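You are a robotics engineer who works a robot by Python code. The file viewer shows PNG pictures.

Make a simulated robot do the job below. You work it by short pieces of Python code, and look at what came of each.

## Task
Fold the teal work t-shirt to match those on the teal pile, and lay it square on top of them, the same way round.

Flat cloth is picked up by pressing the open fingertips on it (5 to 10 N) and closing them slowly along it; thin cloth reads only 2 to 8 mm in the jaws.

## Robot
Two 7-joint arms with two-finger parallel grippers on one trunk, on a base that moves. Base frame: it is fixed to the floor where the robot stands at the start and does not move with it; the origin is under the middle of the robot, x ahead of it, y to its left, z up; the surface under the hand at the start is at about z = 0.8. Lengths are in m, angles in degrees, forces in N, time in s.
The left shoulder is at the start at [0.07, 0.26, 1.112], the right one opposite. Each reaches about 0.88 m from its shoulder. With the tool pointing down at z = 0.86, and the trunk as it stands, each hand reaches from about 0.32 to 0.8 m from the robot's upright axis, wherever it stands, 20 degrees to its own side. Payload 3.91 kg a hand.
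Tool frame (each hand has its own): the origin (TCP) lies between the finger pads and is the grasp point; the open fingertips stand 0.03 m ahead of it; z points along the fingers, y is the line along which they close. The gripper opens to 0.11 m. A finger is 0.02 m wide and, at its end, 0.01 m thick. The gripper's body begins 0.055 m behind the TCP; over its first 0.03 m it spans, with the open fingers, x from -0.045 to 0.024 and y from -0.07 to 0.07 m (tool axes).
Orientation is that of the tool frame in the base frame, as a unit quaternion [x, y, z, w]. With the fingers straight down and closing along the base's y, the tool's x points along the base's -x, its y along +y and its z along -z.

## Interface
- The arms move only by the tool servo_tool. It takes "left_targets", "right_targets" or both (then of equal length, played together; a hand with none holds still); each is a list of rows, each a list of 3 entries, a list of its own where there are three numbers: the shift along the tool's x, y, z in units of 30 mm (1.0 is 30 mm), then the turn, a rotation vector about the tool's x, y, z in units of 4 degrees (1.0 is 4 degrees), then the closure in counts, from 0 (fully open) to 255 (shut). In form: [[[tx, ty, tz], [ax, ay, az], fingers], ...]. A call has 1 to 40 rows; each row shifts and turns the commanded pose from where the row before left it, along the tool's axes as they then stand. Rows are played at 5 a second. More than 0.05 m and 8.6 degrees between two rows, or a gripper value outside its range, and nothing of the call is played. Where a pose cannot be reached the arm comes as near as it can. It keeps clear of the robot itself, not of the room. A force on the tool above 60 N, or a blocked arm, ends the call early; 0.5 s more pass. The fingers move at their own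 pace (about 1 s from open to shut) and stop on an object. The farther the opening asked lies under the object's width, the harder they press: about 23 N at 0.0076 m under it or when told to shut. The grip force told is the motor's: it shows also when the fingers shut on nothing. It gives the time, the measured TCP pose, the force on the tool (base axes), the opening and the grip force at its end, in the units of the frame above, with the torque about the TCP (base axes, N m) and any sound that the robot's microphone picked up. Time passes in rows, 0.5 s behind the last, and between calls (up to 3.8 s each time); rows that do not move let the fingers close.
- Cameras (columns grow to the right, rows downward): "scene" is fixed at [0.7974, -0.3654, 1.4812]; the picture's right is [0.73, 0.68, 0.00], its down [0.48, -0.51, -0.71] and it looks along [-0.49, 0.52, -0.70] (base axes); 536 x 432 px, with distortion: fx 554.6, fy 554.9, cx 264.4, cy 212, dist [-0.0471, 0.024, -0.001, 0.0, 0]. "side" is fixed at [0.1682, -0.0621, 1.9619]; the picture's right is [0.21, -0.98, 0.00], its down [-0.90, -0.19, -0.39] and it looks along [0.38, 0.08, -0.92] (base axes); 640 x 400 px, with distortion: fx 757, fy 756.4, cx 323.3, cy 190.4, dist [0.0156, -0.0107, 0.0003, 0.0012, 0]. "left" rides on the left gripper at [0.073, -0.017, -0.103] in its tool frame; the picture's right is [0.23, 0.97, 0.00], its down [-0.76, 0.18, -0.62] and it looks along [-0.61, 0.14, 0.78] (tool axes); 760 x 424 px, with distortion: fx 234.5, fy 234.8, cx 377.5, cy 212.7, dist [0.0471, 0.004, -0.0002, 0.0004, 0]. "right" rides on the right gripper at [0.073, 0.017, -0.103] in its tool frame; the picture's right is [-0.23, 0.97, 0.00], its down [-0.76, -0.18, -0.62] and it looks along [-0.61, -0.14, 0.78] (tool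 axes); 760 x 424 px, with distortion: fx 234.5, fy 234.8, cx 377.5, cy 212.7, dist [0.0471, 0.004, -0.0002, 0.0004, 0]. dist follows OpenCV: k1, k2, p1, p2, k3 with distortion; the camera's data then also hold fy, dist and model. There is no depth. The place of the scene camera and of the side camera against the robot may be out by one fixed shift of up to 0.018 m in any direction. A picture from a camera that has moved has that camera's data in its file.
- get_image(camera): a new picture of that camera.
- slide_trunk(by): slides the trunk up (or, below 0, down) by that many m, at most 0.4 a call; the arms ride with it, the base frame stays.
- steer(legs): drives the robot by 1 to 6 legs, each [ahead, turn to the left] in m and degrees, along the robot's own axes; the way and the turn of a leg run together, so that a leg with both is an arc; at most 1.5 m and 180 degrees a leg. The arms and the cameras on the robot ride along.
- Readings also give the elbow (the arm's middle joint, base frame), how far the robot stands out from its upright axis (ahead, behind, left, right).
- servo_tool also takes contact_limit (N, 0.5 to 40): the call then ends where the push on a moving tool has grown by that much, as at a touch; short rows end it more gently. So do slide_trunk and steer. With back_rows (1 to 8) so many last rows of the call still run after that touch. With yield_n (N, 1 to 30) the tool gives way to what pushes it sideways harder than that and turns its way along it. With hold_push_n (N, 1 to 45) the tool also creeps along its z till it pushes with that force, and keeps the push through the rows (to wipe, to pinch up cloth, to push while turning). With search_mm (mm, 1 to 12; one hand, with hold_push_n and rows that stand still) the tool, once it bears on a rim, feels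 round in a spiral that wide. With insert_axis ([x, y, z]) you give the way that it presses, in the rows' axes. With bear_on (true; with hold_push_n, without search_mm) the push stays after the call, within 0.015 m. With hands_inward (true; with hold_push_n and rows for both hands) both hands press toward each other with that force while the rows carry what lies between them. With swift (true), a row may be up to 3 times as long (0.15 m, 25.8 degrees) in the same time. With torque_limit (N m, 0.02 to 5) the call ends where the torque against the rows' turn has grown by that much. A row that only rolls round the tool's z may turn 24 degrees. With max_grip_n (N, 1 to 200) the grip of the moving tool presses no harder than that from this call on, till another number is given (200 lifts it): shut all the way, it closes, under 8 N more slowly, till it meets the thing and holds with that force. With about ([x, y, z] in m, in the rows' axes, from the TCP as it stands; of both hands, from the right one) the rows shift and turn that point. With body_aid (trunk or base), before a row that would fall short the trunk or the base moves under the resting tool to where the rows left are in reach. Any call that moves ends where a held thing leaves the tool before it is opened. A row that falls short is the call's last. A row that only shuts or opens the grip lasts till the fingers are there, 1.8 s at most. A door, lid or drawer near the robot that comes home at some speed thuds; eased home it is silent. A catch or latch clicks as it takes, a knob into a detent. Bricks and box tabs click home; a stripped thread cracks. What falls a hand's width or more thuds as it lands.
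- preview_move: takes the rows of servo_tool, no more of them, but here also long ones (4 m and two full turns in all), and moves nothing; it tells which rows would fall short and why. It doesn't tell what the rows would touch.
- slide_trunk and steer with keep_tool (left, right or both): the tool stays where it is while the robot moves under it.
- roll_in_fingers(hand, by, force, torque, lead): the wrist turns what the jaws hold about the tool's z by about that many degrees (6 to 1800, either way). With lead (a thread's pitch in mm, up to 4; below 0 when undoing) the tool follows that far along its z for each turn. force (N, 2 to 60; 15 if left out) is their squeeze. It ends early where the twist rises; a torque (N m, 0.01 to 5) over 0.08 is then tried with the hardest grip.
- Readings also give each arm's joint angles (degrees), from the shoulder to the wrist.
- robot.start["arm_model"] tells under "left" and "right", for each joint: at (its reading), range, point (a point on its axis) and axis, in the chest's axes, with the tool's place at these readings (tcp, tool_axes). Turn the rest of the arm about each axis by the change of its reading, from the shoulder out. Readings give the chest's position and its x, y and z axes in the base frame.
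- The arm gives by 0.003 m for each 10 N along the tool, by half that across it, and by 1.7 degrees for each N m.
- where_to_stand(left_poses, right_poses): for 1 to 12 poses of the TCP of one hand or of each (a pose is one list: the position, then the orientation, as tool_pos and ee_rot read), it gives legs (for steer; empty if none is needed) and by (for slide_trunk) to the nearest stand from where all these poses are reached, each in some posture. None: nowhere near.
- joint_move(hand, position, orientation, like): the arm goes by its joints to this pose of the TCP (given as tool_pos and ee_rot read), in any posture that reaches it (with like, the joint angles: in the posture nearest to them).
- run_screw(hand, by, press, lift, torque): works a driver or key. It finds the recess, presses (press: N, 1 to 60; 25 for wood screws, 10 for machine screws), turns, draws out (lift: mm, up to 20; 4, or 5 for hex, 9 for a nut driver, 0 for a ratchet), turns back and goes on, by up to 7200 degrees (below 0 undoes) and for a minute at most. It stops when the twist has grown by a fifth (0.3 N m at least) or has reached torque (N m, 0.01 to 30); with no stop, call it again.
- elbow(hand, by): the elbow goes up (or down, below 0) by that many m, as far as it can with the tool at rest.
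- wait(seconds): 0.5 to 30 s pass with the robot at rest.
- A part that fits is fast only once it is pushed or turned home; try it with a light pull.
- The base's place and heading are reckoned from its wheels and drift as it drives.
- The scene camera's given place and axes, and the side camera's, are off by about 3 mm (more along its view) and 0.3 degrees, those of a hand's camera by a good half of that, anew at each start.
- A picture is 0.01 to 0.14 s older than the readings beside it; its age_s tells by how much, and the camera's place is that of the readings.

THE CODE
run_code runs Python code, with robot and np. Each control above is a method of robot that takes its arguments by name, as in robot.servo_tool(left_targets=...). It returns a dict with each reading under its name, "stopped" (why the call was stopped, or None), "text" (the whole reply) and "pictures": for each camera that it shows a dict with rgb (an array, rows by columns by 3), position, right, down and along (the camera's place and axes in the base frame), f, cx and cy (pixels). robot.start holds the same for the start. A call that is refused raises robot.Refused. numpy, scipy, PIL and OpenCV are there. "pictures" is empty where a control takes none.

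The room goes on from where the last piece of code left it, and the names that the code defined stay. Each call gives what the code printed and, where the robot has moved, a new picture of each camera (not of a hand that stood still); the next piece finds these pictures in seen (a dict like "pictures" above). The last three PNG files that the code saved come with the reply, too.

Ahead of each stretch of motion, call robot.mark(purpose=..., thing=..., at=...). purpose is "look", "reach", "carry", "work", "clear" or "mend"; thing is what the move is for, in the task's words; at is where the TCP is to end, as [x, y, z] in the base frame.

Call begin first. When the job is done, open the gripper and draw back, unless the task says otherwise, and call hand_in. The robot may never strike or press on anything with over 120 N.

Request:
begin()

```text
The code runs in /workdir/runs/start0.
t: 0.0
left_tool_pos: [0.362, 0.1361, 1.1286]
left_ee_rot: [0.001, 1.0, 0.0, 0.0]
left_force: [0.0, 0.0, 0.0]
left_moment: [0.0, 0.0, 0.0]
left_gripper_width: 0.11
left_finger_force: 0.2
left_joint angles: [158.3, 18.5, -121.9, 124.9, -45.6, 48.9, -162.3]
left_elbow: [0.221, 0.356, 1.447]
right_tool_pos: [0.3521, -0.1586, 1.1187]
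right_ee_rot: [-0.001, 1.0, 0.0, -0.001]
right_force: [0.0, 0.0, 0.0]
right_moment: [0.0, 0.0, 0.0]
right_gripper_width: 0.11
right_finger_force: 0.1
right_joint angles: [160.5, 20.9, -125.4, 129.2, -43.3, 47.2, -162.6]
right_elbow: [0.208, -0.372, 1.448]
trunk travel left (down, up): [-0.622, 0.318]
robot x, y, heading: [-0.0012, -0.0013, -0.1]
stands out: [0.41, 0.28, 0.43, 0.45]
chest position: [0.0001, 0.0, 1.1176]
chest axes: [[1.0, 0.0, -0.0001], [0.0, 1.0, 0.0], [0.0001, 0.0, 1.0]]
at 0 s; pictures: scene, right, left, side
```

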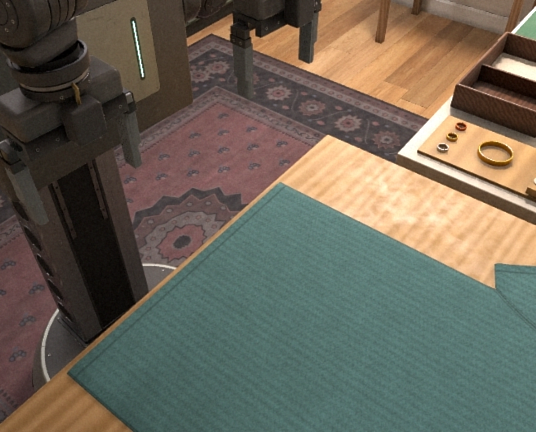

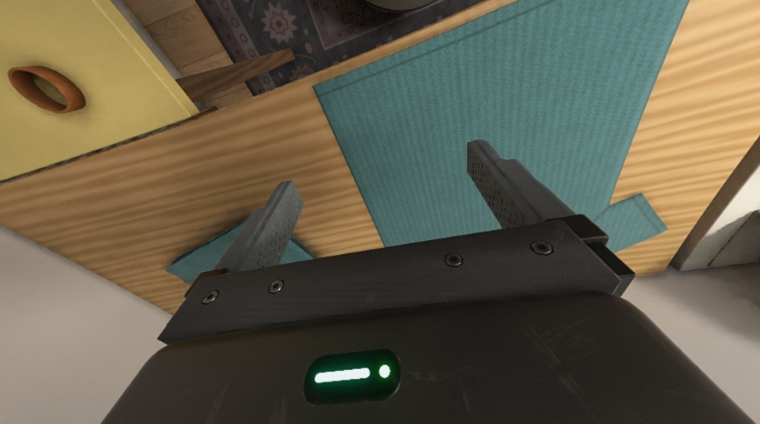

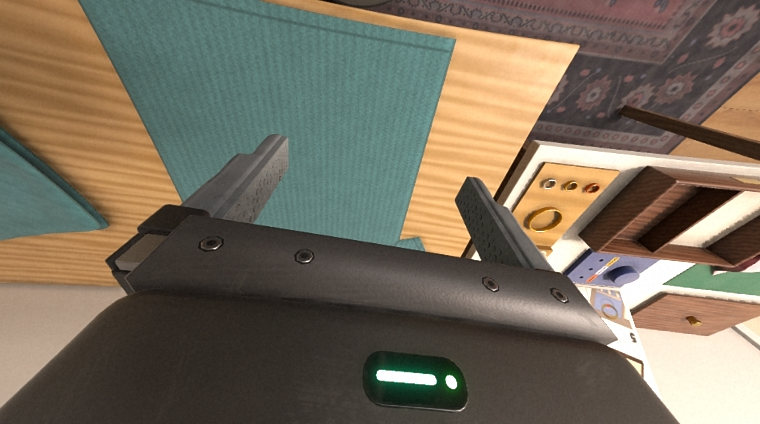

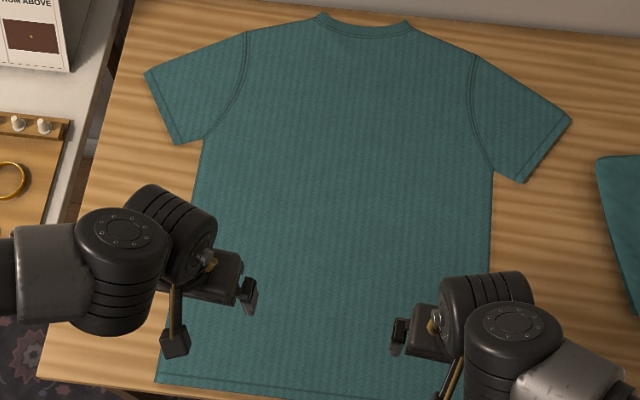

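```python
import cv2, os, json
from PIL import Image
print(os.getcwd())
S=robot.start
print(S.keys())
for k,v in S['pictures'].items():
    print(k,{a:(b if a!='rgb' else b.shape) for a,b in v.items()})
print(S['arm_model'])
def save(name,img,scale=2):
    im=cv2.resize(img,None,fx=scale,fy=scale,interpolation=cv2.INTER_CUBIC)
    Image.fromarray(im).save(name)
for k in ['side','right','left']:
    save(k+'_0.png',S['pictures'][k]['rgb'],2)
```

```text
/workdir/runs/start0
dict_keys(['stopped', 'text', 't', 'left_tool_pos', 'left_ee_rot', 'left_force', 'left_moment', 'left_gripper_width', 'left_finger_force', 'left_joint angles', 'left_elbow', 'right_tool_pos', 'right_ee_rot', 'right_force', 'right_moment', 'right_gripper_width', 'right_finger_force', 'right_joint angles', 'right_elbow', 'trunk travel left (down, up)', 'robot x, y, heading', 'stands out', 'chest position', 'chest axes', 'pictures', 'arm_model'])
scene {'position': array([ 0.7974, -0.3654,  1.4812]), 'right': array([0.7308, 0.6825, 0.    ]), 'down': array([ 0.4783, -0.5122, -0.7134]), 'along': array([-0.4869,  0.5214, -0.7008]), 'f': 554.6, 'cx': 264.4, 'cy': 212.0, 'fy': 554.9, 'dist': array([-0.0471,  0.024 , -0.001 ,  0.    ,  0.    ]), 'model': 'radial', 'age_s': 0.024, 'rgb': (432, 536, 3)}
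right {'position': array([ 0.2793, -0.1419,  1.2223]), 'right': array([2.256e-01, 9.743e-01, 2.000e-04]), 'down': array([ 0.7625, -0.1767,  0.6224]), 'along': array([ 0.6064, -0.1402, -0.7827]), 'f': 234.5, 'cx': 377.5, 'cy': 212.7, 'fy': 234.8, 'dist': array([ 0.0471,  0.004 , -0.0002,  0.0004,  0.    ]), 'model': 'radial', 'age_s': 0.023, 'rgb': (424, 760, 3)}
left {'position': array([0.29  , 0.1189, 1.2324]), 'right': array([-2.252e-01,  9.743e-01, -4.000e-04]), 'down': array([0.7618, 0.1764, 0.6232]), 'along': array([ 0.6073,  0.1401, -0.782 ]), 'f': 234.5, 'cx': 377.5, 'cy': 212.7, 'fy': 234.8, 'dist': array([ 0.0471,  0.004 , -0.0002,  0.0004,  0.    ]), 'model': 'radial', 'age_s': 0.029, 'rgb': (424, 760, 3)}
side {'position': array([ 0.1682, -0.0621,  1.9619]), 'right': array([ 0.2086, -0.978 ,  0.    ]), 'down': array([-0.9002, -0.192 , -0.3909]), 'along': array([ 0.3823,  0.0815, -0.9204]), 'f': 757.0, 'cx': 323.3, 'cy': 190.4, 'fy': 756.4, 'dist': array([ 0.0156, -0.0107,  0.0003,  0.0012,  0.    ]), 'model': 'radial', 'age_s': 0.05, 'rgb': (400, 640, 3)}
{'left': {'at': [158.34, 18.55, -121.93, 124.93, -45.64, 48.94, -162.35], 'range': [[-66.0, 170.0], [-23.0, 147.0], [-147.0, 147.0], [2.0, 144.0], [-84.0, 84.0], [-115.0, 115.0], [-172.0, 172.0]], 'point': [[0.0699, 0.1878, -0.0057], [0.0699, 0.2602, -0.0057], [0.1096, 0.2963, 0.0943], [0.2206, 0.3556, 0.3294], [0.306, 0.154, 0.2463], [0.3617, 0.1362, 0.1954], [0.3617, 0.1362, 0.1404]], 'axis': [[0.0, -1.0, 0.0], [-0.9294, 0.0, 0.369], [-0.3499, -0.3181, -0.8811], [0.7267, 0.5014, -0.4695], [-0.6254, 0.2, -0.7543], [0.3048, 0.9524, -0.0002], [-0.0003, 0.0003, 1.0]], 'slides': [False, False, False, False, False, False, False], 'tcp': [0.3617, 0.1361, 0.0054], 'tool_axes': [[-1.0, 0.0016, -0.0003], [0.0016, 1.0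, -0.0003], [0.0003, -0.0003, -1.0]]}, 'right': {'at': [160.52, 20.9, -125.42, 129.2, -43.3, 47.22, -162.55], 'range': [[-66.0, 170.0], [-23.0, 147.0], [-147.0, 147.0], [2.0, 144.0], [-84.0, 84.0], [-115.0, 115.0], [-172.0, 172.0]], 'point': [[0.0699, -0.1878, -0.0057], [0.0699, -0.2601, -0.0057], [0.1052, -0.3006, 0.0943], [0.2077, -0.3715, 0.3301], [0.2978, -0.1759, 0.2382], [0.352, -0.1587, 0.1855], [0.352, -0.1587, 0.1305]], 'axis': [[0.0, -1.0, 0.0], [0.9428, 0.0, -0.3334], [0.3115, -0.3567, 0.8808], [-0.6993, 0.5415, 0.4666], [0.648, 0.2047, 0.7336], [-0.302, 0.9533, 0.0007], [-0.0008, 0.0005, -1.0]], 'slides': [False, False, False, False, False, False, False], 'tcp': [0.3519, -0.1586, -0.0045], 'tool_axes': [[-1.0, -0.0023, 0.0008], [-0.0023, 1.0, 0.0005], [-0.0008, 0.0005, -1.0]]}}
at 0 s; pictures: side_0.png, right_0.png, left_0.png
```

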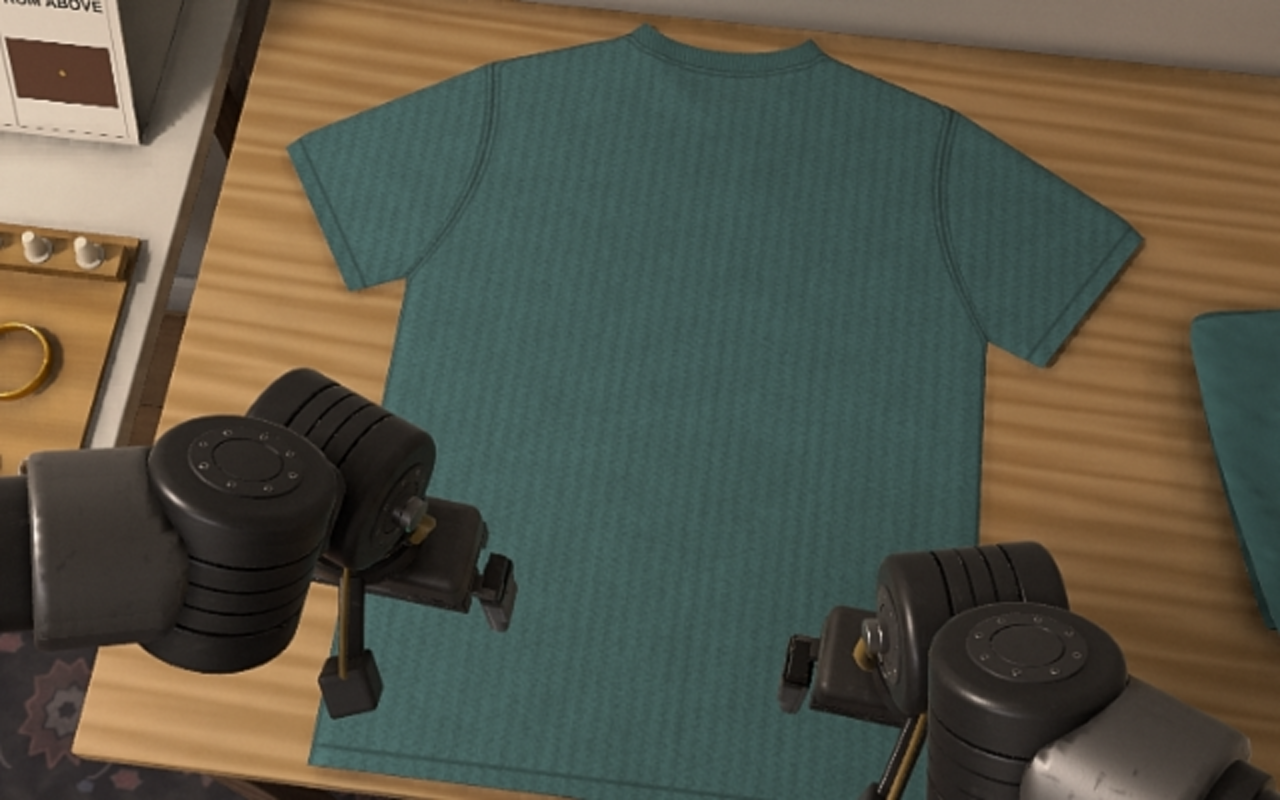

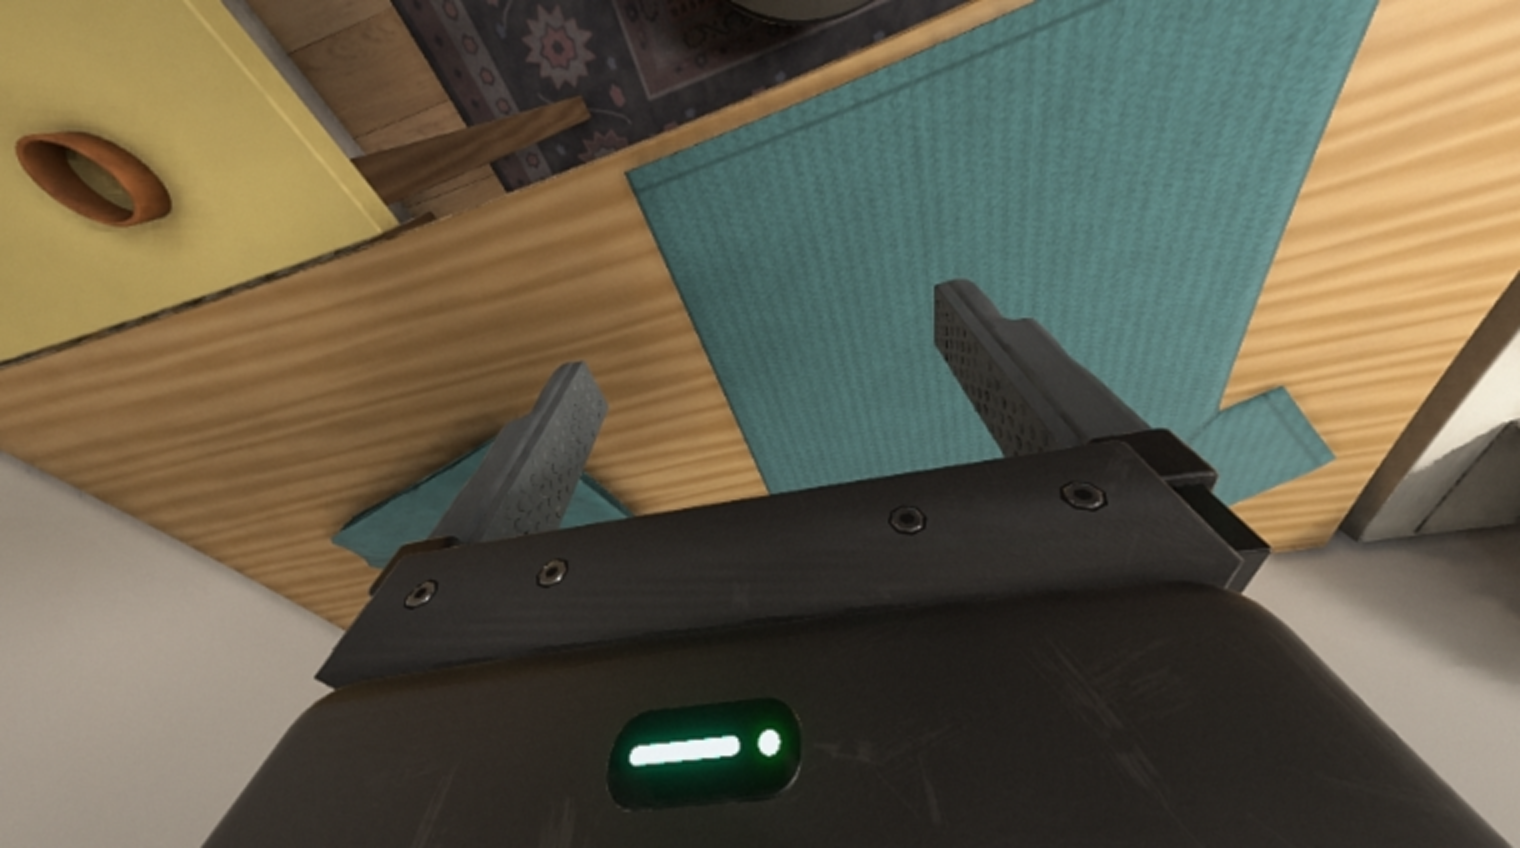

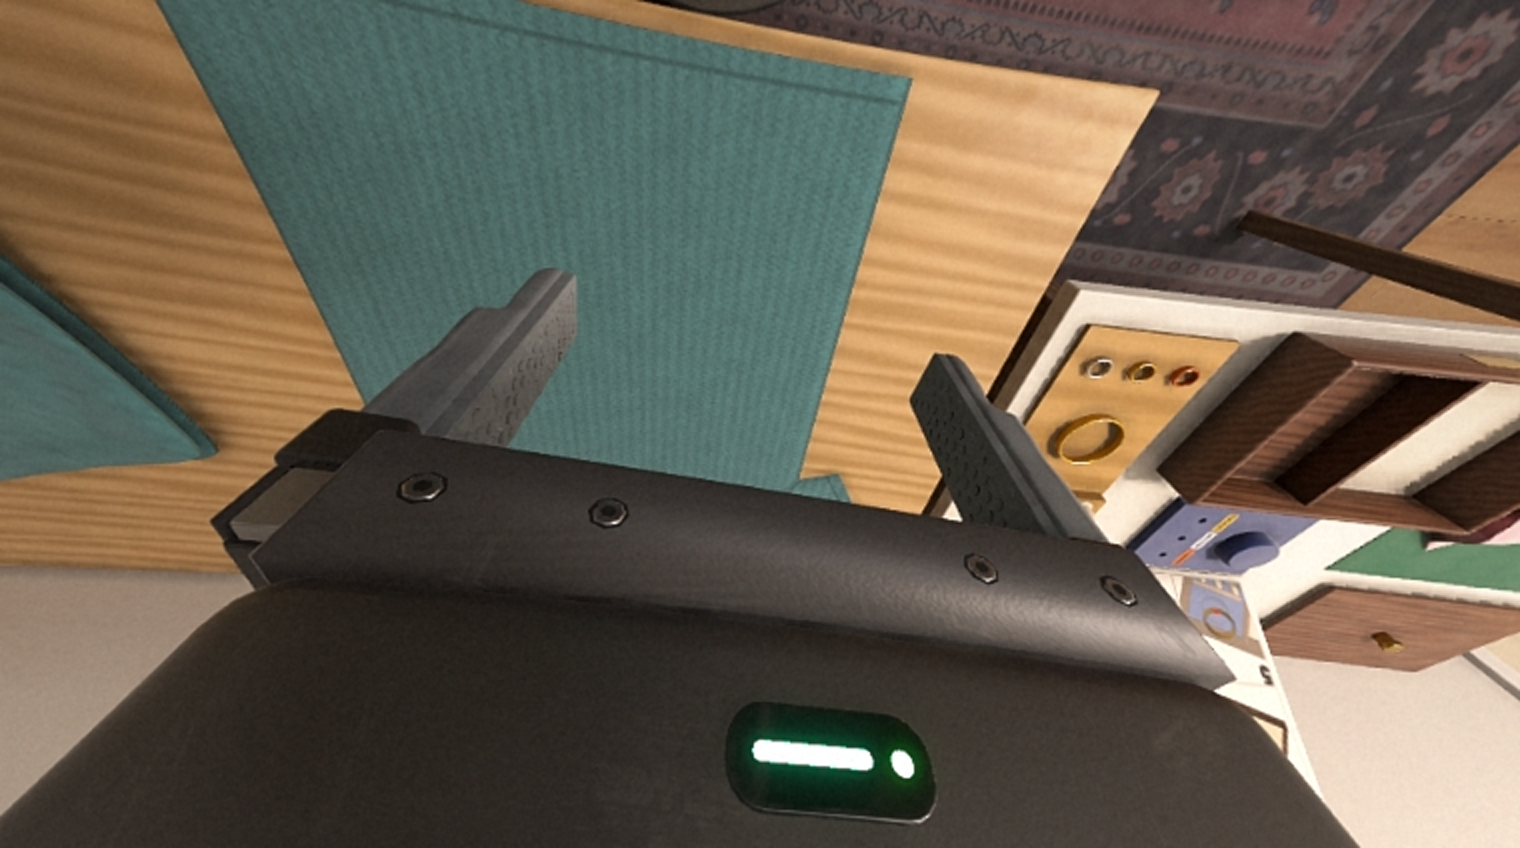

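```python
def camK(c): return np.array([[c['f'],0,c['cx']],[0,c['fy'],c['cy']],[0,0,1.]])
def camR(c):
    R=np.array([c['right'],c['down'],c['along']],float)
    U,_,Vt=np.linalg.svd(R); return U@Vt
def ray(c,uv):
    p=cv2.undistortPointsIter(np.array([[uv]],float),camK(c),np.array(c['dist'],float),None,None,(3,100,1e-9))[0,0]
    d=camR(c).T@np.array([p[0],p[1],1.]); return d/np.linalg.norm(d)
def onz(c,uv,z):
    d=ray(c,uv); o=np.array(c['position']); return o+d*(z-o[2])/d[2]
def proj(c,P):
    P=np.asarray(P,float); sh=P.shape[:-1]; Q=(P.reshape(-1,3)-c['position'])@camR(c).T
    zz=Q[:,2]; x=Q[:,0]/zz; y=Q[:,1]/zz; r2=x*x+y*y; k1,k2,p1,p2,k3=c['dist']
    f=1+k1*r2+k2*r2**2+k3*r2**3
    xd=x*f+2*p1*x*y+p2*(r2+2*x*x); yd=y*f+p1*(r2+2*y*y)+2*p2*x*y
    uv=np.stack([c['f']*xd+c['cx'],c['fy']*yd+c['cy']],-1); uv[zz<0.01]=-1e4
    return uv.reshape(sh+(2,))
def tri(obs):
    A=np.zeros((3,3));b=np.zeros(3)
    for c,uv in obs:
        d=ray(c,uv);M=np.eye(3)-np.outer(d,d);A+=M;b+=M@c['position']
    P=np.linalg.solve(A,b); return P,[np.round(proj(c,P)-uv,1) for c,uv in obs]
def ortho(c,z,name=None,x0=0.15,x1=1.25,y0=-1.0,y1=0.65,res=0.00125,grid=True):
    xs=np.arange(x1,x0,-res); ys=np.arange(y1,y0,-res)
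    X,Y=np.meshgrid(xs,ys,indexing='ij'); uv=proj(c,np.stack([X,Y,np.full_like(X,z)],-1)).astype(np.float32)
    im=cv2.remap(c['rgb'],uv[...,0],uv[...,1],cv2.INTER_CUBIC)
    if grid:
        ov=im.copy()
        for x in np.arange(np.ceil(x0*10)/10,x1,0.1):
            r=int(round((x1-x)/res)); cv2.line(ov,(0,r),(im.shape[1],r),(255,255,255),1); cv2.putText(im,'%.1f'%x,(2,r-2),0,0.45,(255,255,0),1); cv2.putText(ov,'%.1f'%x,(2,r-2),0,0.45,(255,255,0),1)
        for y in np.arange(np.ceil(y0*10)/10,y1,0.1):
            q=int(round((y1-y)/res)); cv2.line(ov,(q,0),(q,im.shape[0]),(255,255,255),1); cv2.putText(im,'%.1f'%y,(q+2,12),0,0.45,(255,255,0),1); cv2.putText(ov,'%.1f'%y,(q+2,12),0,0.45,(255,255,0),1)
        im=cv2.addWeighted(im,0.7,ov,0.3,0)
    if name: Image.fromarray(im).save(name)
    return im
P0=S['pictures']
print('hem L',tri([(P0['left'],(456,39)),(P0['scene'],(282,183)),(P0['side'],(154.5,382))]))
print('hem R',tri([(P0['right'],(313,86)),(P0['scene'],(68,374))]))
print('table corner',tri([(P0['left'],(579.5,45)),(P0['scene'],(329,135)),(P0['side'],(36,376))]))
print('sleeve low L',tri([(P0['left'],(418.5,237)),(P0['right'],(641.5,193)),(P0['scene'],(495,264)),(P0['side'],(176,146))]))
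print('sleeve low L hands',tri([(P0['left'],(418.5,237)),(P0['right'],(641.5,193))]))
print('sleeve top L',tri([(P0['right'],(667.5,229)),(P0['side'],(144,74.5))]))
for k in ['side','right','left']: ortho(P0[k],0.8,'o_'+k+'.png')
```

```text
hem L (array([0.28865964, 0.23070871, 0.79041034]), [array([-5.1,  1.4]), array([ 1. , -0.7]), array([-3.6,  1.9])])
hem R (array([ 0.33380595, -0.26656508,  0.783212  ]), [array([-1.6, -0.4]), array([ 1.9, -0.3])])
table corner (array([0.26073745, 0.40685574, 0.79478068]), [array([-6.9,  1.7]), array([ 0.6, -1.7]), array([-2.8,  1.2])])
sleeve low L (array([0.6763806, 0.3101763, 0.8025623]), [array([-1.9, -0.6]), array([-4.1,  0.8]), array([ 0.6, -2.3]), array([-3.9,  0. ])])
sleeve low L hands (array([0.67419249, 0.31416803, 0.80518599]), [array([ 0. , -0.2]), array([0.1, 0.3])])
sleeve top L (array([0.79531393, 0.39943592, 0.80824257]), [array([-2. ,  1.6]), array([-1.9,  1.7])])
at 0 s; pictures: o_side.png, o_right.png, o_left.png
```

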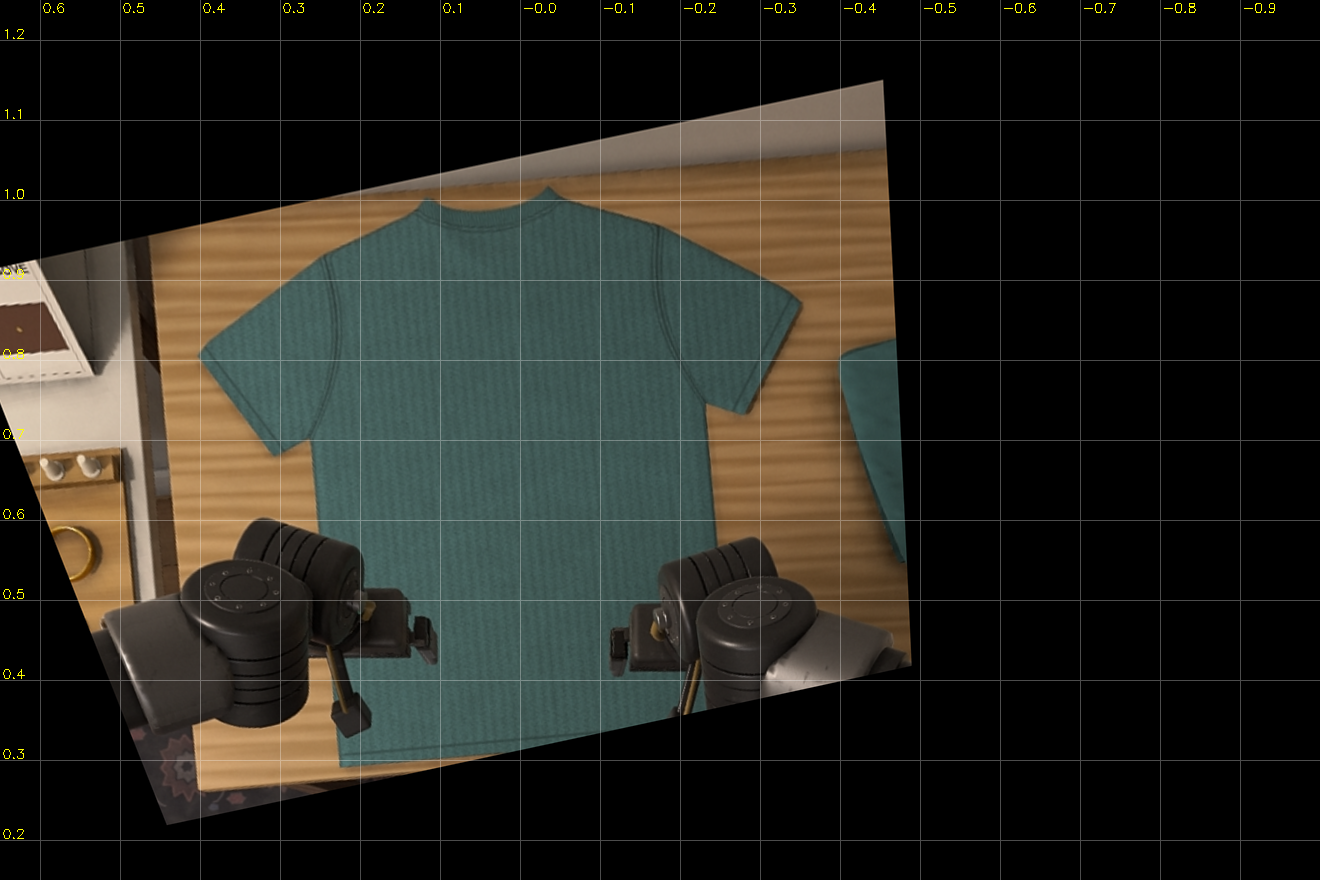

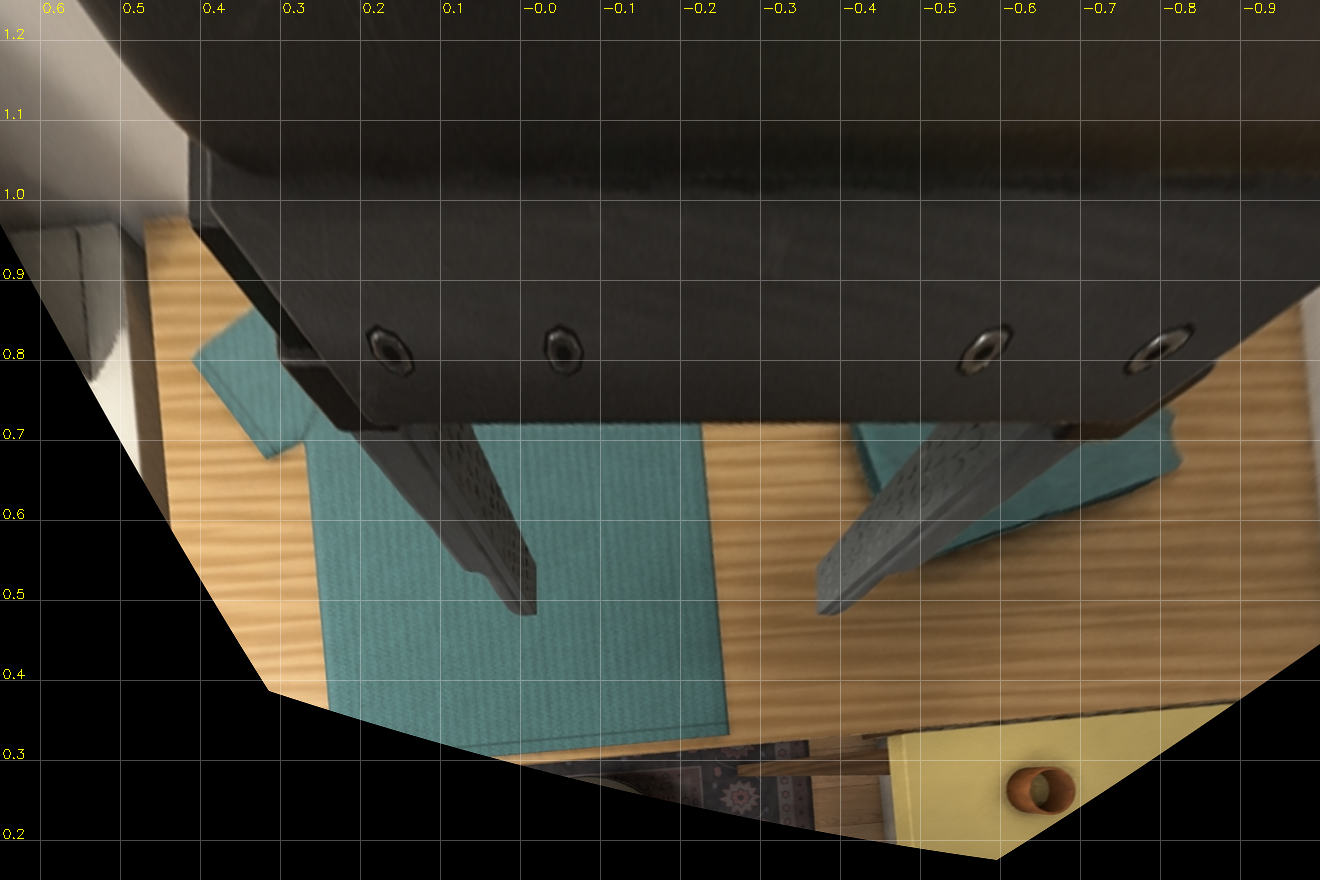

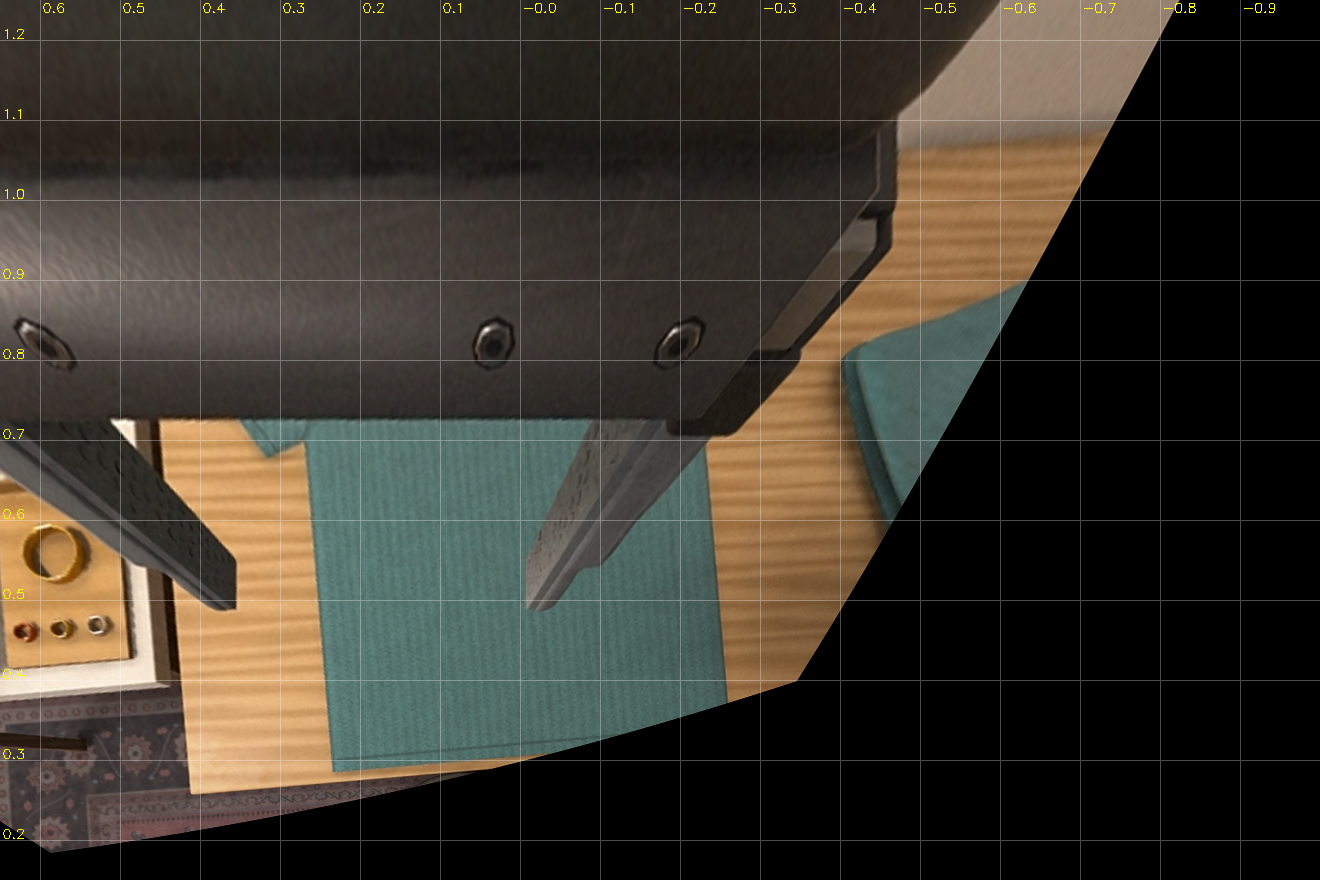

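```python
def crop(c,box,scale,name=None,gamma=1.0):
    x0,y0,x1,y1=box; im=c['rgb'][y0:y1,x0:x1].astype(float)/255
    im=(np.clip(im**gamma,0,1)*255).astype(np.uint8)
    im=cv2.resize(im,None,fx=scale,fy=scale,interpolation=cv2.INTER_CUBIC)
    if name: Image.fromarray(im).save(name)
    return im
crop(P0['left'],(0,110,130,260),7,'c1.png',0.7)
crop(P0['right'],(150,190,330,300),7,'c2.png',0.7)
save('c3.png',P0['scene']['rgb'],2.4)
from scipy.spatial.transform import Rotation as Rot
def Rdown(yaw=0,pitch=0,roll=0):
    # yaw about base z; pitch>0 leans the fingers forward (+x); roll>0 leans fingers toward +y
    R0=Rot.from_quat([0,1,0,0])
    return Rot.from_euler('z',yaw,degrees=True)*Rot.from_euler('y',-pitch,degrees=True)*Rot.from_euler('x',roll,degrees=True)*R0
def pose(p,R): return list(map(float,p))+list(map(float,R.as_quat()))
for x in [0.8,0.85,0.9,0.93]:
    for pit in [0,15,30]:
        r=robot.where_to_stand(left_poses=[pose([x,0.24,0.83],Rdown(0,pit))])
        print(x,pit,r['text'][:300].replace('\n',' | '))
```

```text
0.8 0 legs: [[0.225, 0.0]] | by: 0.0
0.8 15 legs: [[0.15, 0.0]] | by: 0.0
0.8 30 legs: [[0.15, 0.0]] | by: 0.0
0.85 0 legs: [[0.225, 0.0]] | by: -0.1
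0.85 15 legs: [[0.225, 0.0]] | by: 0.0
0.85 30 legs: [[0.15, 0.0]] | by: 0.0
0.9 0 legs: [[0.3, 0.0]] | by: 0.0
0.9 15 legs: [[0.3, 0.0]] | by: 0.0
0.9 30 legs: [[0.225, 0.0]] | by: 0.0
0.93 0 legs: [[0.0, -14.0], [0.3092, 0.0], [0.0, -1.0]] | by: 0.0
0.93 15 legs: [[0.3, 0.0]] | by: 0.0
0.93 30 legs: [[0.225, 0.0]] | by: 0.0
at 0 s; pictures: scene, side, c1.png, c2.png, c3.png
```

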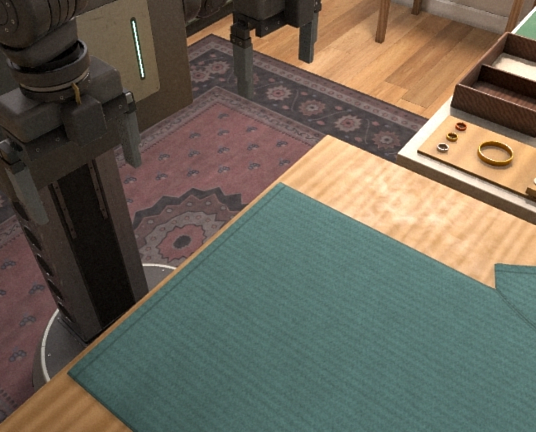

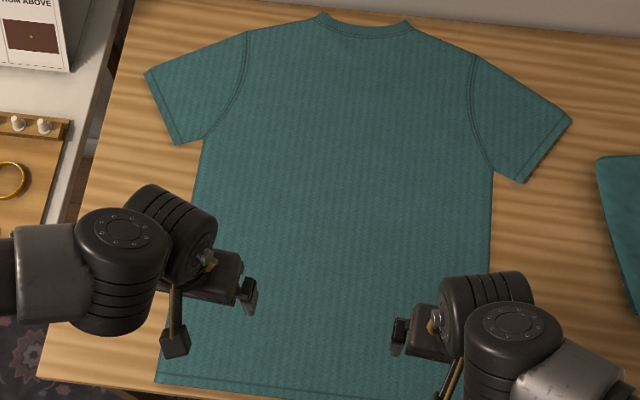

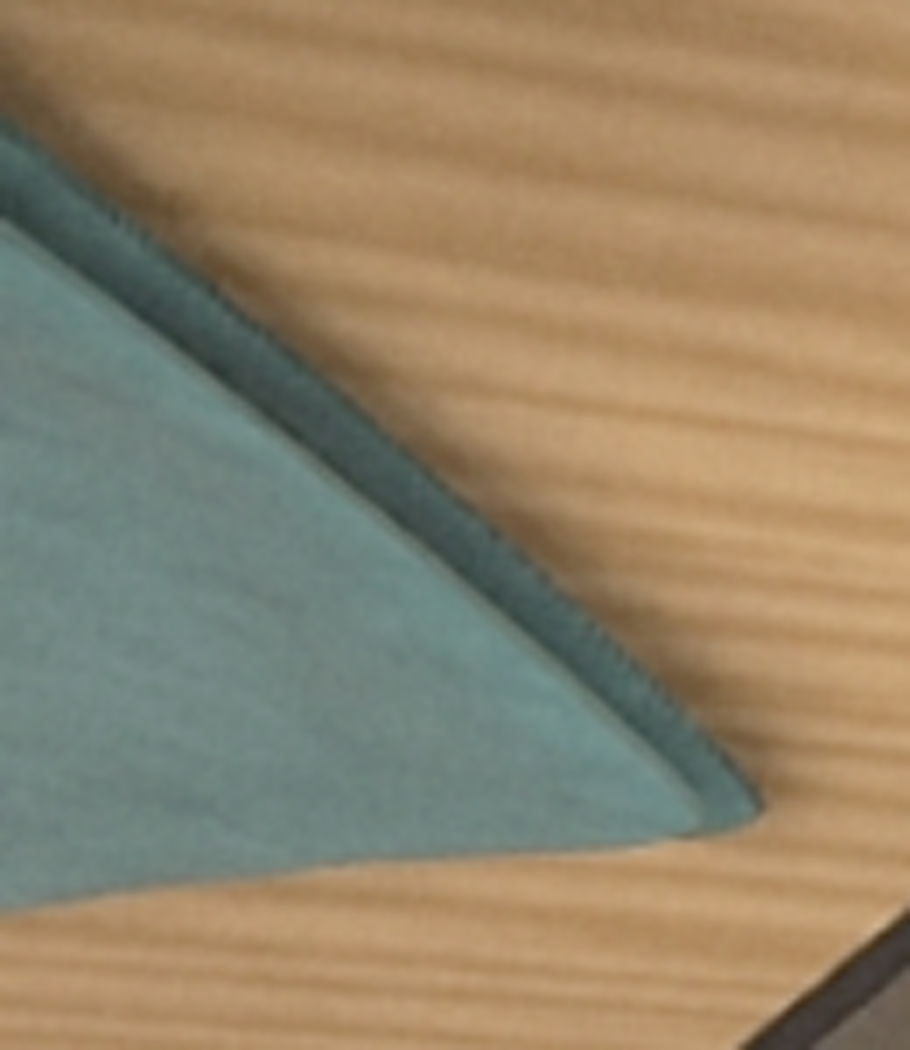

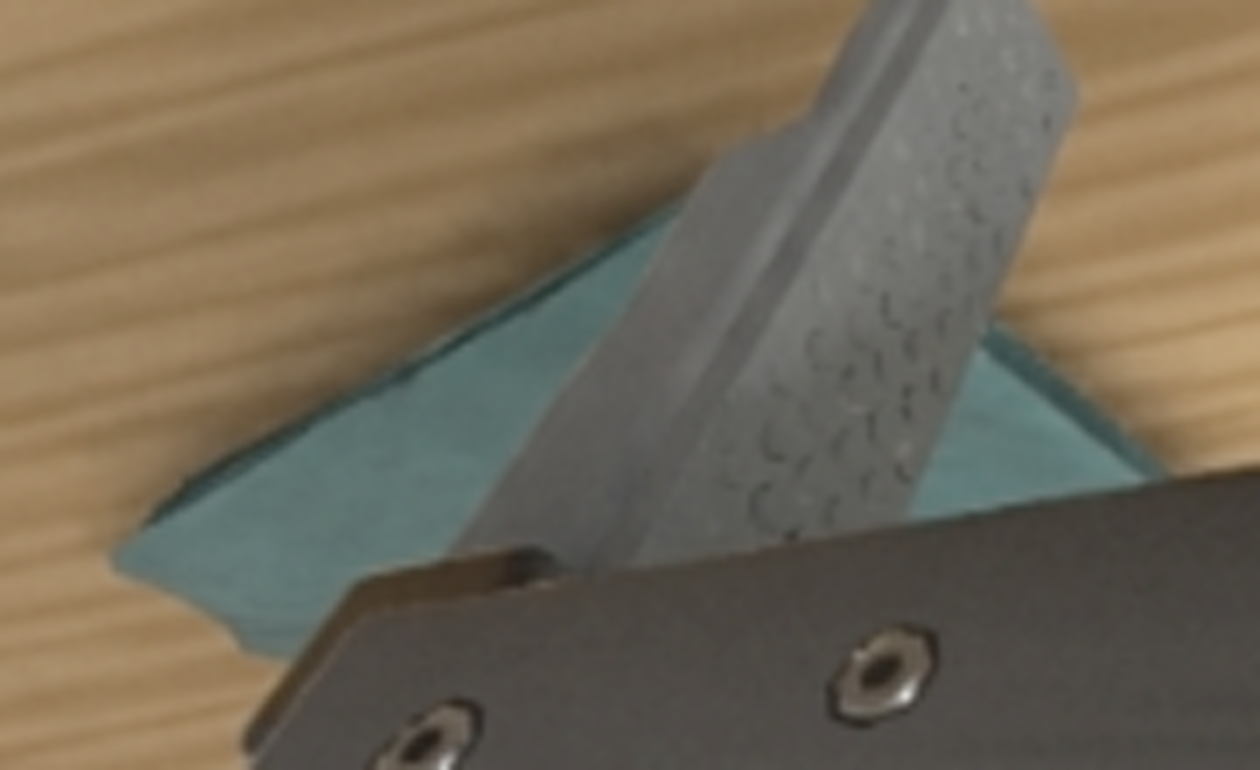

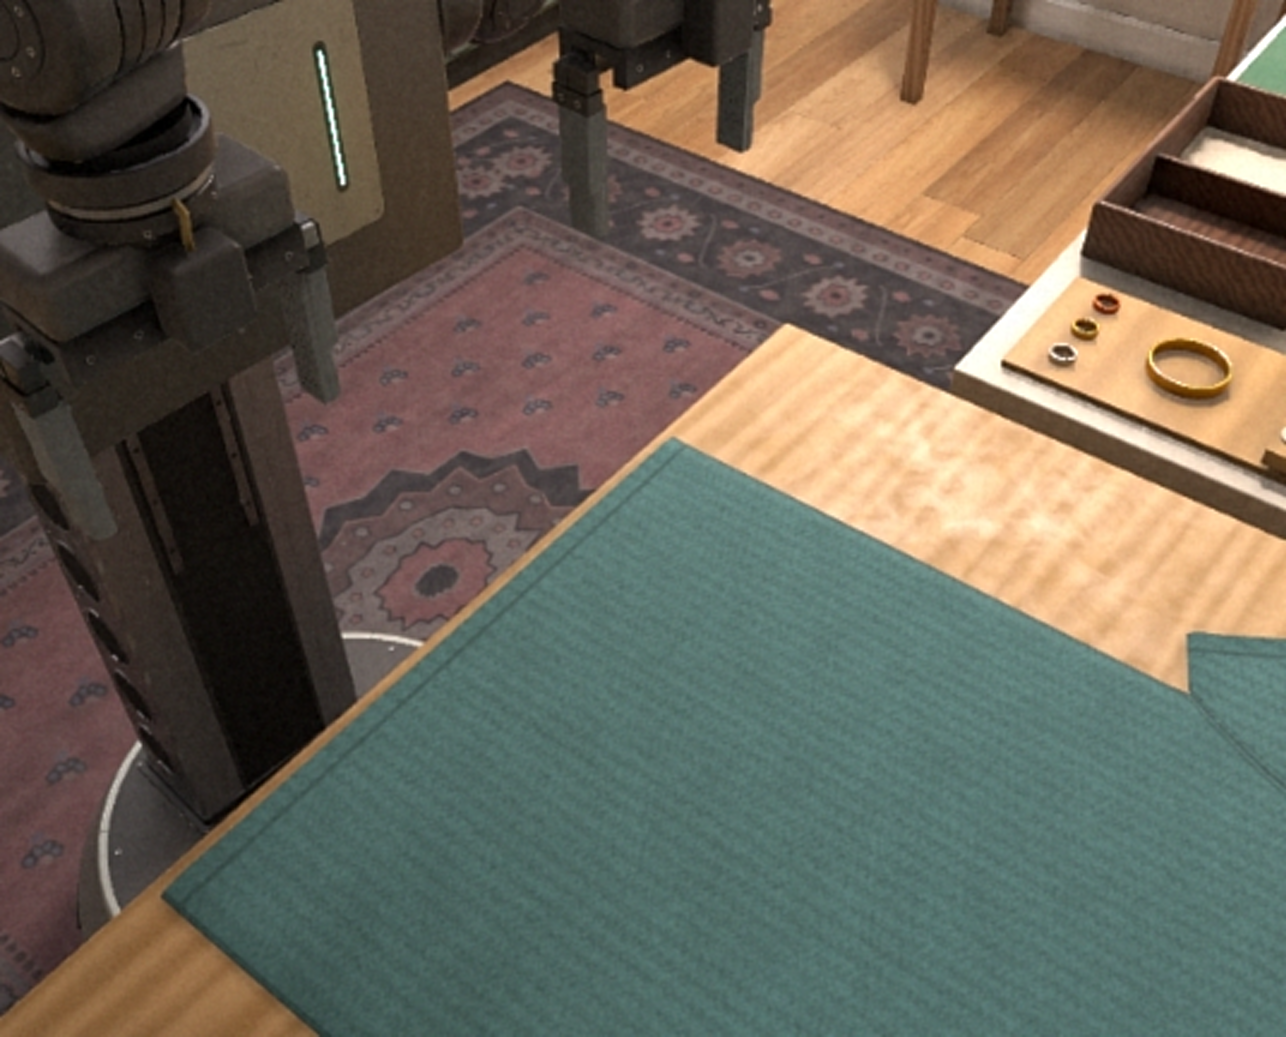

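```python
c=P0['scene']
def ony(c,uv,y):
    d=ray(c,uv); o=np.array(c['position']); return o+d*(y-o[1])/d[1]
def onx(c,uv,x):
    d=ray(c,uv); o=np.array(c['position']); return o+d*(x-o[0])/d[0]
print('chest light (y=0?)',ony(c,(319/2.4,45/2.4),0),ony(c,(343/2.4,186/2.4),0))
print('chest corner',[np.round(ony(c,(463/2.4,246/2.4),y),3) for y in (0.06,0.1,0.14,0.18)])
print('col slot centre',ony(c,(283/2.4,760/2.4),0),ony(c,(175/2.4,420/2.4),0))
print('col foot corner',[np.round(ony(c,(207/2.4,825/2.4),y),3) for y in (-0.05,-0.07,-0.1)])
for z in (0.2,0.25,0.3,0.35):
    print(z,[np.round(onz(c,(u/2.4,v/2.4),z)[:2],3) for u,v in [(140,745),(103,850),(115,912),(345,635),(420,645)]])
print('light ring in right cam',[np.round(onz(P0['right'],uv,0.25)[:2],3) for uv in [(366,1),(400,10),(435,1)]])
print('yellow leg foot',onz(P0['right'],(293,55),0.0),'leg top',onx(P0['right'],(186,90),0.28))
print('white table leg foot',onz(P0['left'],(622,111),0.0))
M=S['arm_model']
def fk(side,q,full=False):
    m=M[side]; R=np.eye(3); t=np.zeros(3); pts=[];axs=[]
    for i in range(7):
        a=np.array(m['axis'][i]);a=a/np.linalg.norm(a);p=np.array(m['point'][i])
        pts.append(R@p+t);axs.append(R@a)
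        Ri=Rot.from_rotvec(a*np.radians(q[i]-m['at'][i])).as_matrix()
        t=R@(p-Ri@p)+t; R=R@Ri
    p=R@np.array(m['tcp'])+t; Rt=R@np.array(m['tool_axes']).T
    return (p,Rt,np.array(pts),np.array(axs)) if full else (p,Rt)
print(fk('left',M['left']['at']))
r=robot.preview_move(right_targets=[[[-0.45/0.03,-0.1/0.03,0.28/0.03],[0,0,0],0]])
print(r['text']); print(r.keys())
```

```text
chest light (y=0?) [0.23428238 0.         1.17505814] [0.23434897 0.         1.09270149]
chest corner [array([0.259, 0.06 , 1.036]), array([0.209, 0.1  , 0.994]), array([0.158, 0.14 , 0.952]), array([0.108, 0.18 , 0.91 ])]
col slot centre [-0.09001434  0.          0.22403814] [-0.08835435  0.          0.73251884]
col foot corner [array([-0.282, -0.05 , -0.064]), array([-0.214, -0.07 ,  0.034]), array([-0.111, -0.1  ,  0.181])]
0.2 [array([-0.247, -0.096]), array([-0.154, -0.201]), array([-0.079, -0.233]), array([-0.204,  0.174]), array([-0.123,  0.228])]
0.25 [array([-0.206, -0.107]), array([-0.117, -0.208]), array([-0.045, -0.238]), array([-0.165,  0.153]), array([-0.087,  0.205])]
0.3 [array([-0.165, -0.117]), array([-0.08 , -0.214]), array([-0.011, -0.243]), array([-0.126,  0.132]), array([-0.051,  0.182])]
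0.35 [array([-0.124, -0.128]), array([-0.043, -0.221]), array([ 0.024, -0.248]), array([-0.087,  0.111]), array([-0.015,  0.159])]
light ring in right cam [array([ 0.231, -0.166]), array([ 0.273, -0.069]), array([0.279, 0.036])]
yellow leg foot [ 0.30878557 -0.51864526  0.        ] leg top [ 0.28       -0.15379673  1.20631632]
white table leg foot [0.37849871 1.33858809 0.        ]
(array([0.3617, 0.1361, 0.0054]), array([[-1.0e+00,  1.6e-03,  3.0e-04],
       [ 1.6e-03,  1.0e+00, -3.0e-04],
       [-3.0e-04, -3.0e-04, -1.0e+00]]))
right hand would fall short: row 1 (row 1: joint 3, 7 at its end (1 is at the shoulder); short by 0.437 m and 0.0 degrees; no clear posture reaches the last pose from here; it does with the base 0.1 m ahead and 0.0 to the left; with body_aid the robot looks for a place from which the rows are in reach)
dict_keys(['stopped', 'text', 'right hand would fall short', 'pictures'])
at 0 s; pictures: scene, side
```

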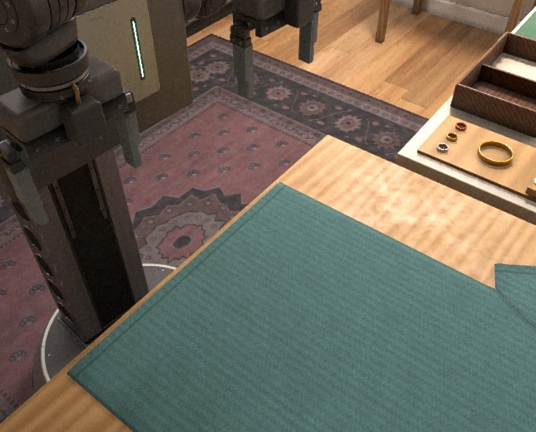

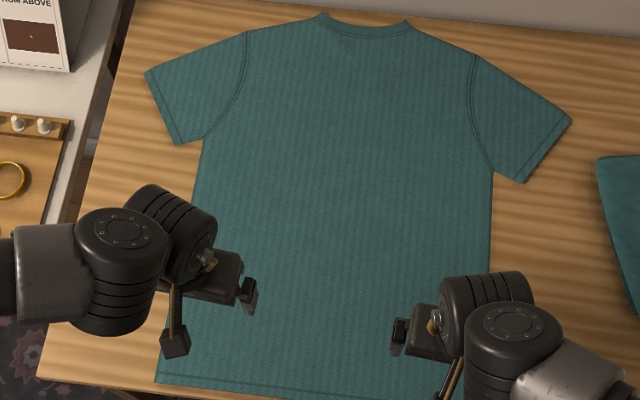

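```python
from scipy.optimize import least_squares
def rod(a,t):
    K=np.array([[0,-a[2],a[1]],[a[2],0,-a[0]],[-a[1],a[0],0]]); return np.eye(3)+np.sin(t)*K+(1-np.cos(t))*K@K
MA={s:dict(ax=np.array([np.array(a)/np.linalg.norm(a) for a in M[s]['axis']]),pt=np.array(M[s]['point']),at=np.array(M[s]['at']),rg=np.array(M[s]['range']),tcp=np.array(M[s]['tcp']),R=Rot.from_matrix(np.array(M[s]['tool_axes']).T).as_matrix()) for s in M}
def fk(side,q,full=False):
    m=MA[side]; R=np.eye(3); t=np.zeros(3); pts=[];axs=[]
    for i in range(7):
        a=m['ax'][i];p=m['pt'][i]
        pts.append(R@p+t);axs.append(R@a)
        Ri=rod(a,np.radians(q[i]-m['at'][i]))
        t=R@(p-Ri@p)+t; R=R@Ri
    p=R@m['tcp']+t; Rt=R@m['R']
    return (p,Rt,np.array(pts),np.array(axs)) if full else (p,Rt)
def ik(side,p,Rm,q0,it=60,center=0.0):
    m=MA[side]; q=np.array(q0,float); lo=m['rg'][:,0]+1; hi=m['rg'][:,1]-1
    for k in range(it):
        pp,RR,pts,axs=fk(side,q,True)
        e=np.r_[p-pp,0.3*Rot.from_matrix(Rm@RR.T).as_rotvec()]
        if np.linalg.norm(e)<3e-4 and (center==0 or k>12): break
        J=np.vstack([np.cross(axs,pp-pts).T,0.3*axs.T])
        free=np.ones(7,bool)
        for _ in range(3):
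            Jf=J*free; Jp=Jf.T@np.linalg.inv(Jf@Jf.T+1e-4*np.eye(6)); dq=Jp@e
            if center and k<12:
                u=(q-(lo+hi)/2)/((hi-lo)/2); dq+=free*((np.eye(7)-Jp@Jf)@(-center*u**5*free))
            bad=((q<=lo)&(dq<0))|((q>=hi)&(dq>0))
            if not (bad&free).any(): break
            free&=~bad
        dq=np.degrees(dq); mx=np.abs(dq).max()
        if mx>15: dq*=15/mx
        q=np.clip(q+dq,lo,hi)
    pp,RR=fk(side,q)
    return q,np.linalg.norm(p-pp),np.degrees(Rot.from_matrix(Rm@RR.T).magnitude())
rng=np.random.default_rng(0)
def allik(side,p,R,n=14):
    out=[]
    for i in range(n):
        q0=MA[side]['at'] if i==0 else rng.uniform(MA[side]['rg'][:,0],MA[side]['rg'][:,1])
        q,e,a=ik(side,np.array(p),R.as_matrix(),q0,center=0.3)
        if e<0.002 and a<1 and not any(np.abs(q-o).max()<25 for o in out): out.append(q)
    return out
np.set_printoptions(precision=3,suppress=True,linewidth=160)
import time; t0=time.time()
for p in [(0.25,0.0),(0.25,0.25),(0.2,-0.25),(0.45,0.1),(0.65,0.3),(0.62,0.0)]:
    for yaw in [0,-90,90]:
        sol=allik('left',[p[0],p[1],0.83-1.1176],Rdown(yaw),10)
        print(p,yaw,[(np.round(q).astype(int).tolist(),np.round(fk('left',q,True)[2][3],2).tolist()) for q in sol][:3])
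print(time.time()-t0)
```

```text
(0.25, 0.0) 0 [([107, -16, -108, 135, -62, -4, -123], [0.41, 0.13, 0.09])]
(0.25, 0.0) -90 []
(0.25, 0.0) 90 [([112, -18, -112, 135, -55, -4, -33], [0.4, 0.12, 0.11])]
(0.25, 0.25) 0 []
(0.25, 0.25) -90 []
(0.25, 0.25) 90 []
(0.2, -0.25) 0 []
(0.2, -0.25) -90 []
(0.2, -0.25) 90 []
(0.45, 0.1) 0 [([109, 10, -121, 114, -58, 6, -170], [0.43, 0.3, 0.1])]
(0.45, 0.1) -90 [([93, 16, -98, 112, -82, 0, 96], [0.44, 0.33, 0.01])]
(0.45, 0.1) 90 [([106, 12, -117, 113, -62, 5, -81], [0.44, 0.31, 0.08])]
(0.65, 0.3) 0 [([97, -15, 115, 59, 74, 18, -136], [0.44, 0.19, 0.03]), ([97, 22, -114, 59, -75, 17, 127], [0.43, 0.38, 0.03])]
(0.65, 0.3) -90 [([105, 19, -135, 65, -57, 29, 49], [0.43, 0.37, 0.07]), ([106, -10, 139, 67, 51, 31, 119], [0.44, 0.21, 0.08])]
(0.65, 0.3) 90 [([102, 21, -127, 63, -65, 24, -136], [0.43, 0.37, 0.05]), ([108, -9, 146, 69, 44, 34, -66], [0.44, 0.22, 0.09])]
(0.62, 0.0) 0 []
(0.62, 0.0) -90 [([101, -14, -130, 52, -60, 34, 72], [0.43, 0.15, 0.05])]
(0.62, 0.0) 90 [([100, -13, -126, 50, -64, 31, -112], [0.43, 0.15, 0.04])]
2.2458384037017822
at 0 s; pictures: none, as the robot has not moved
```

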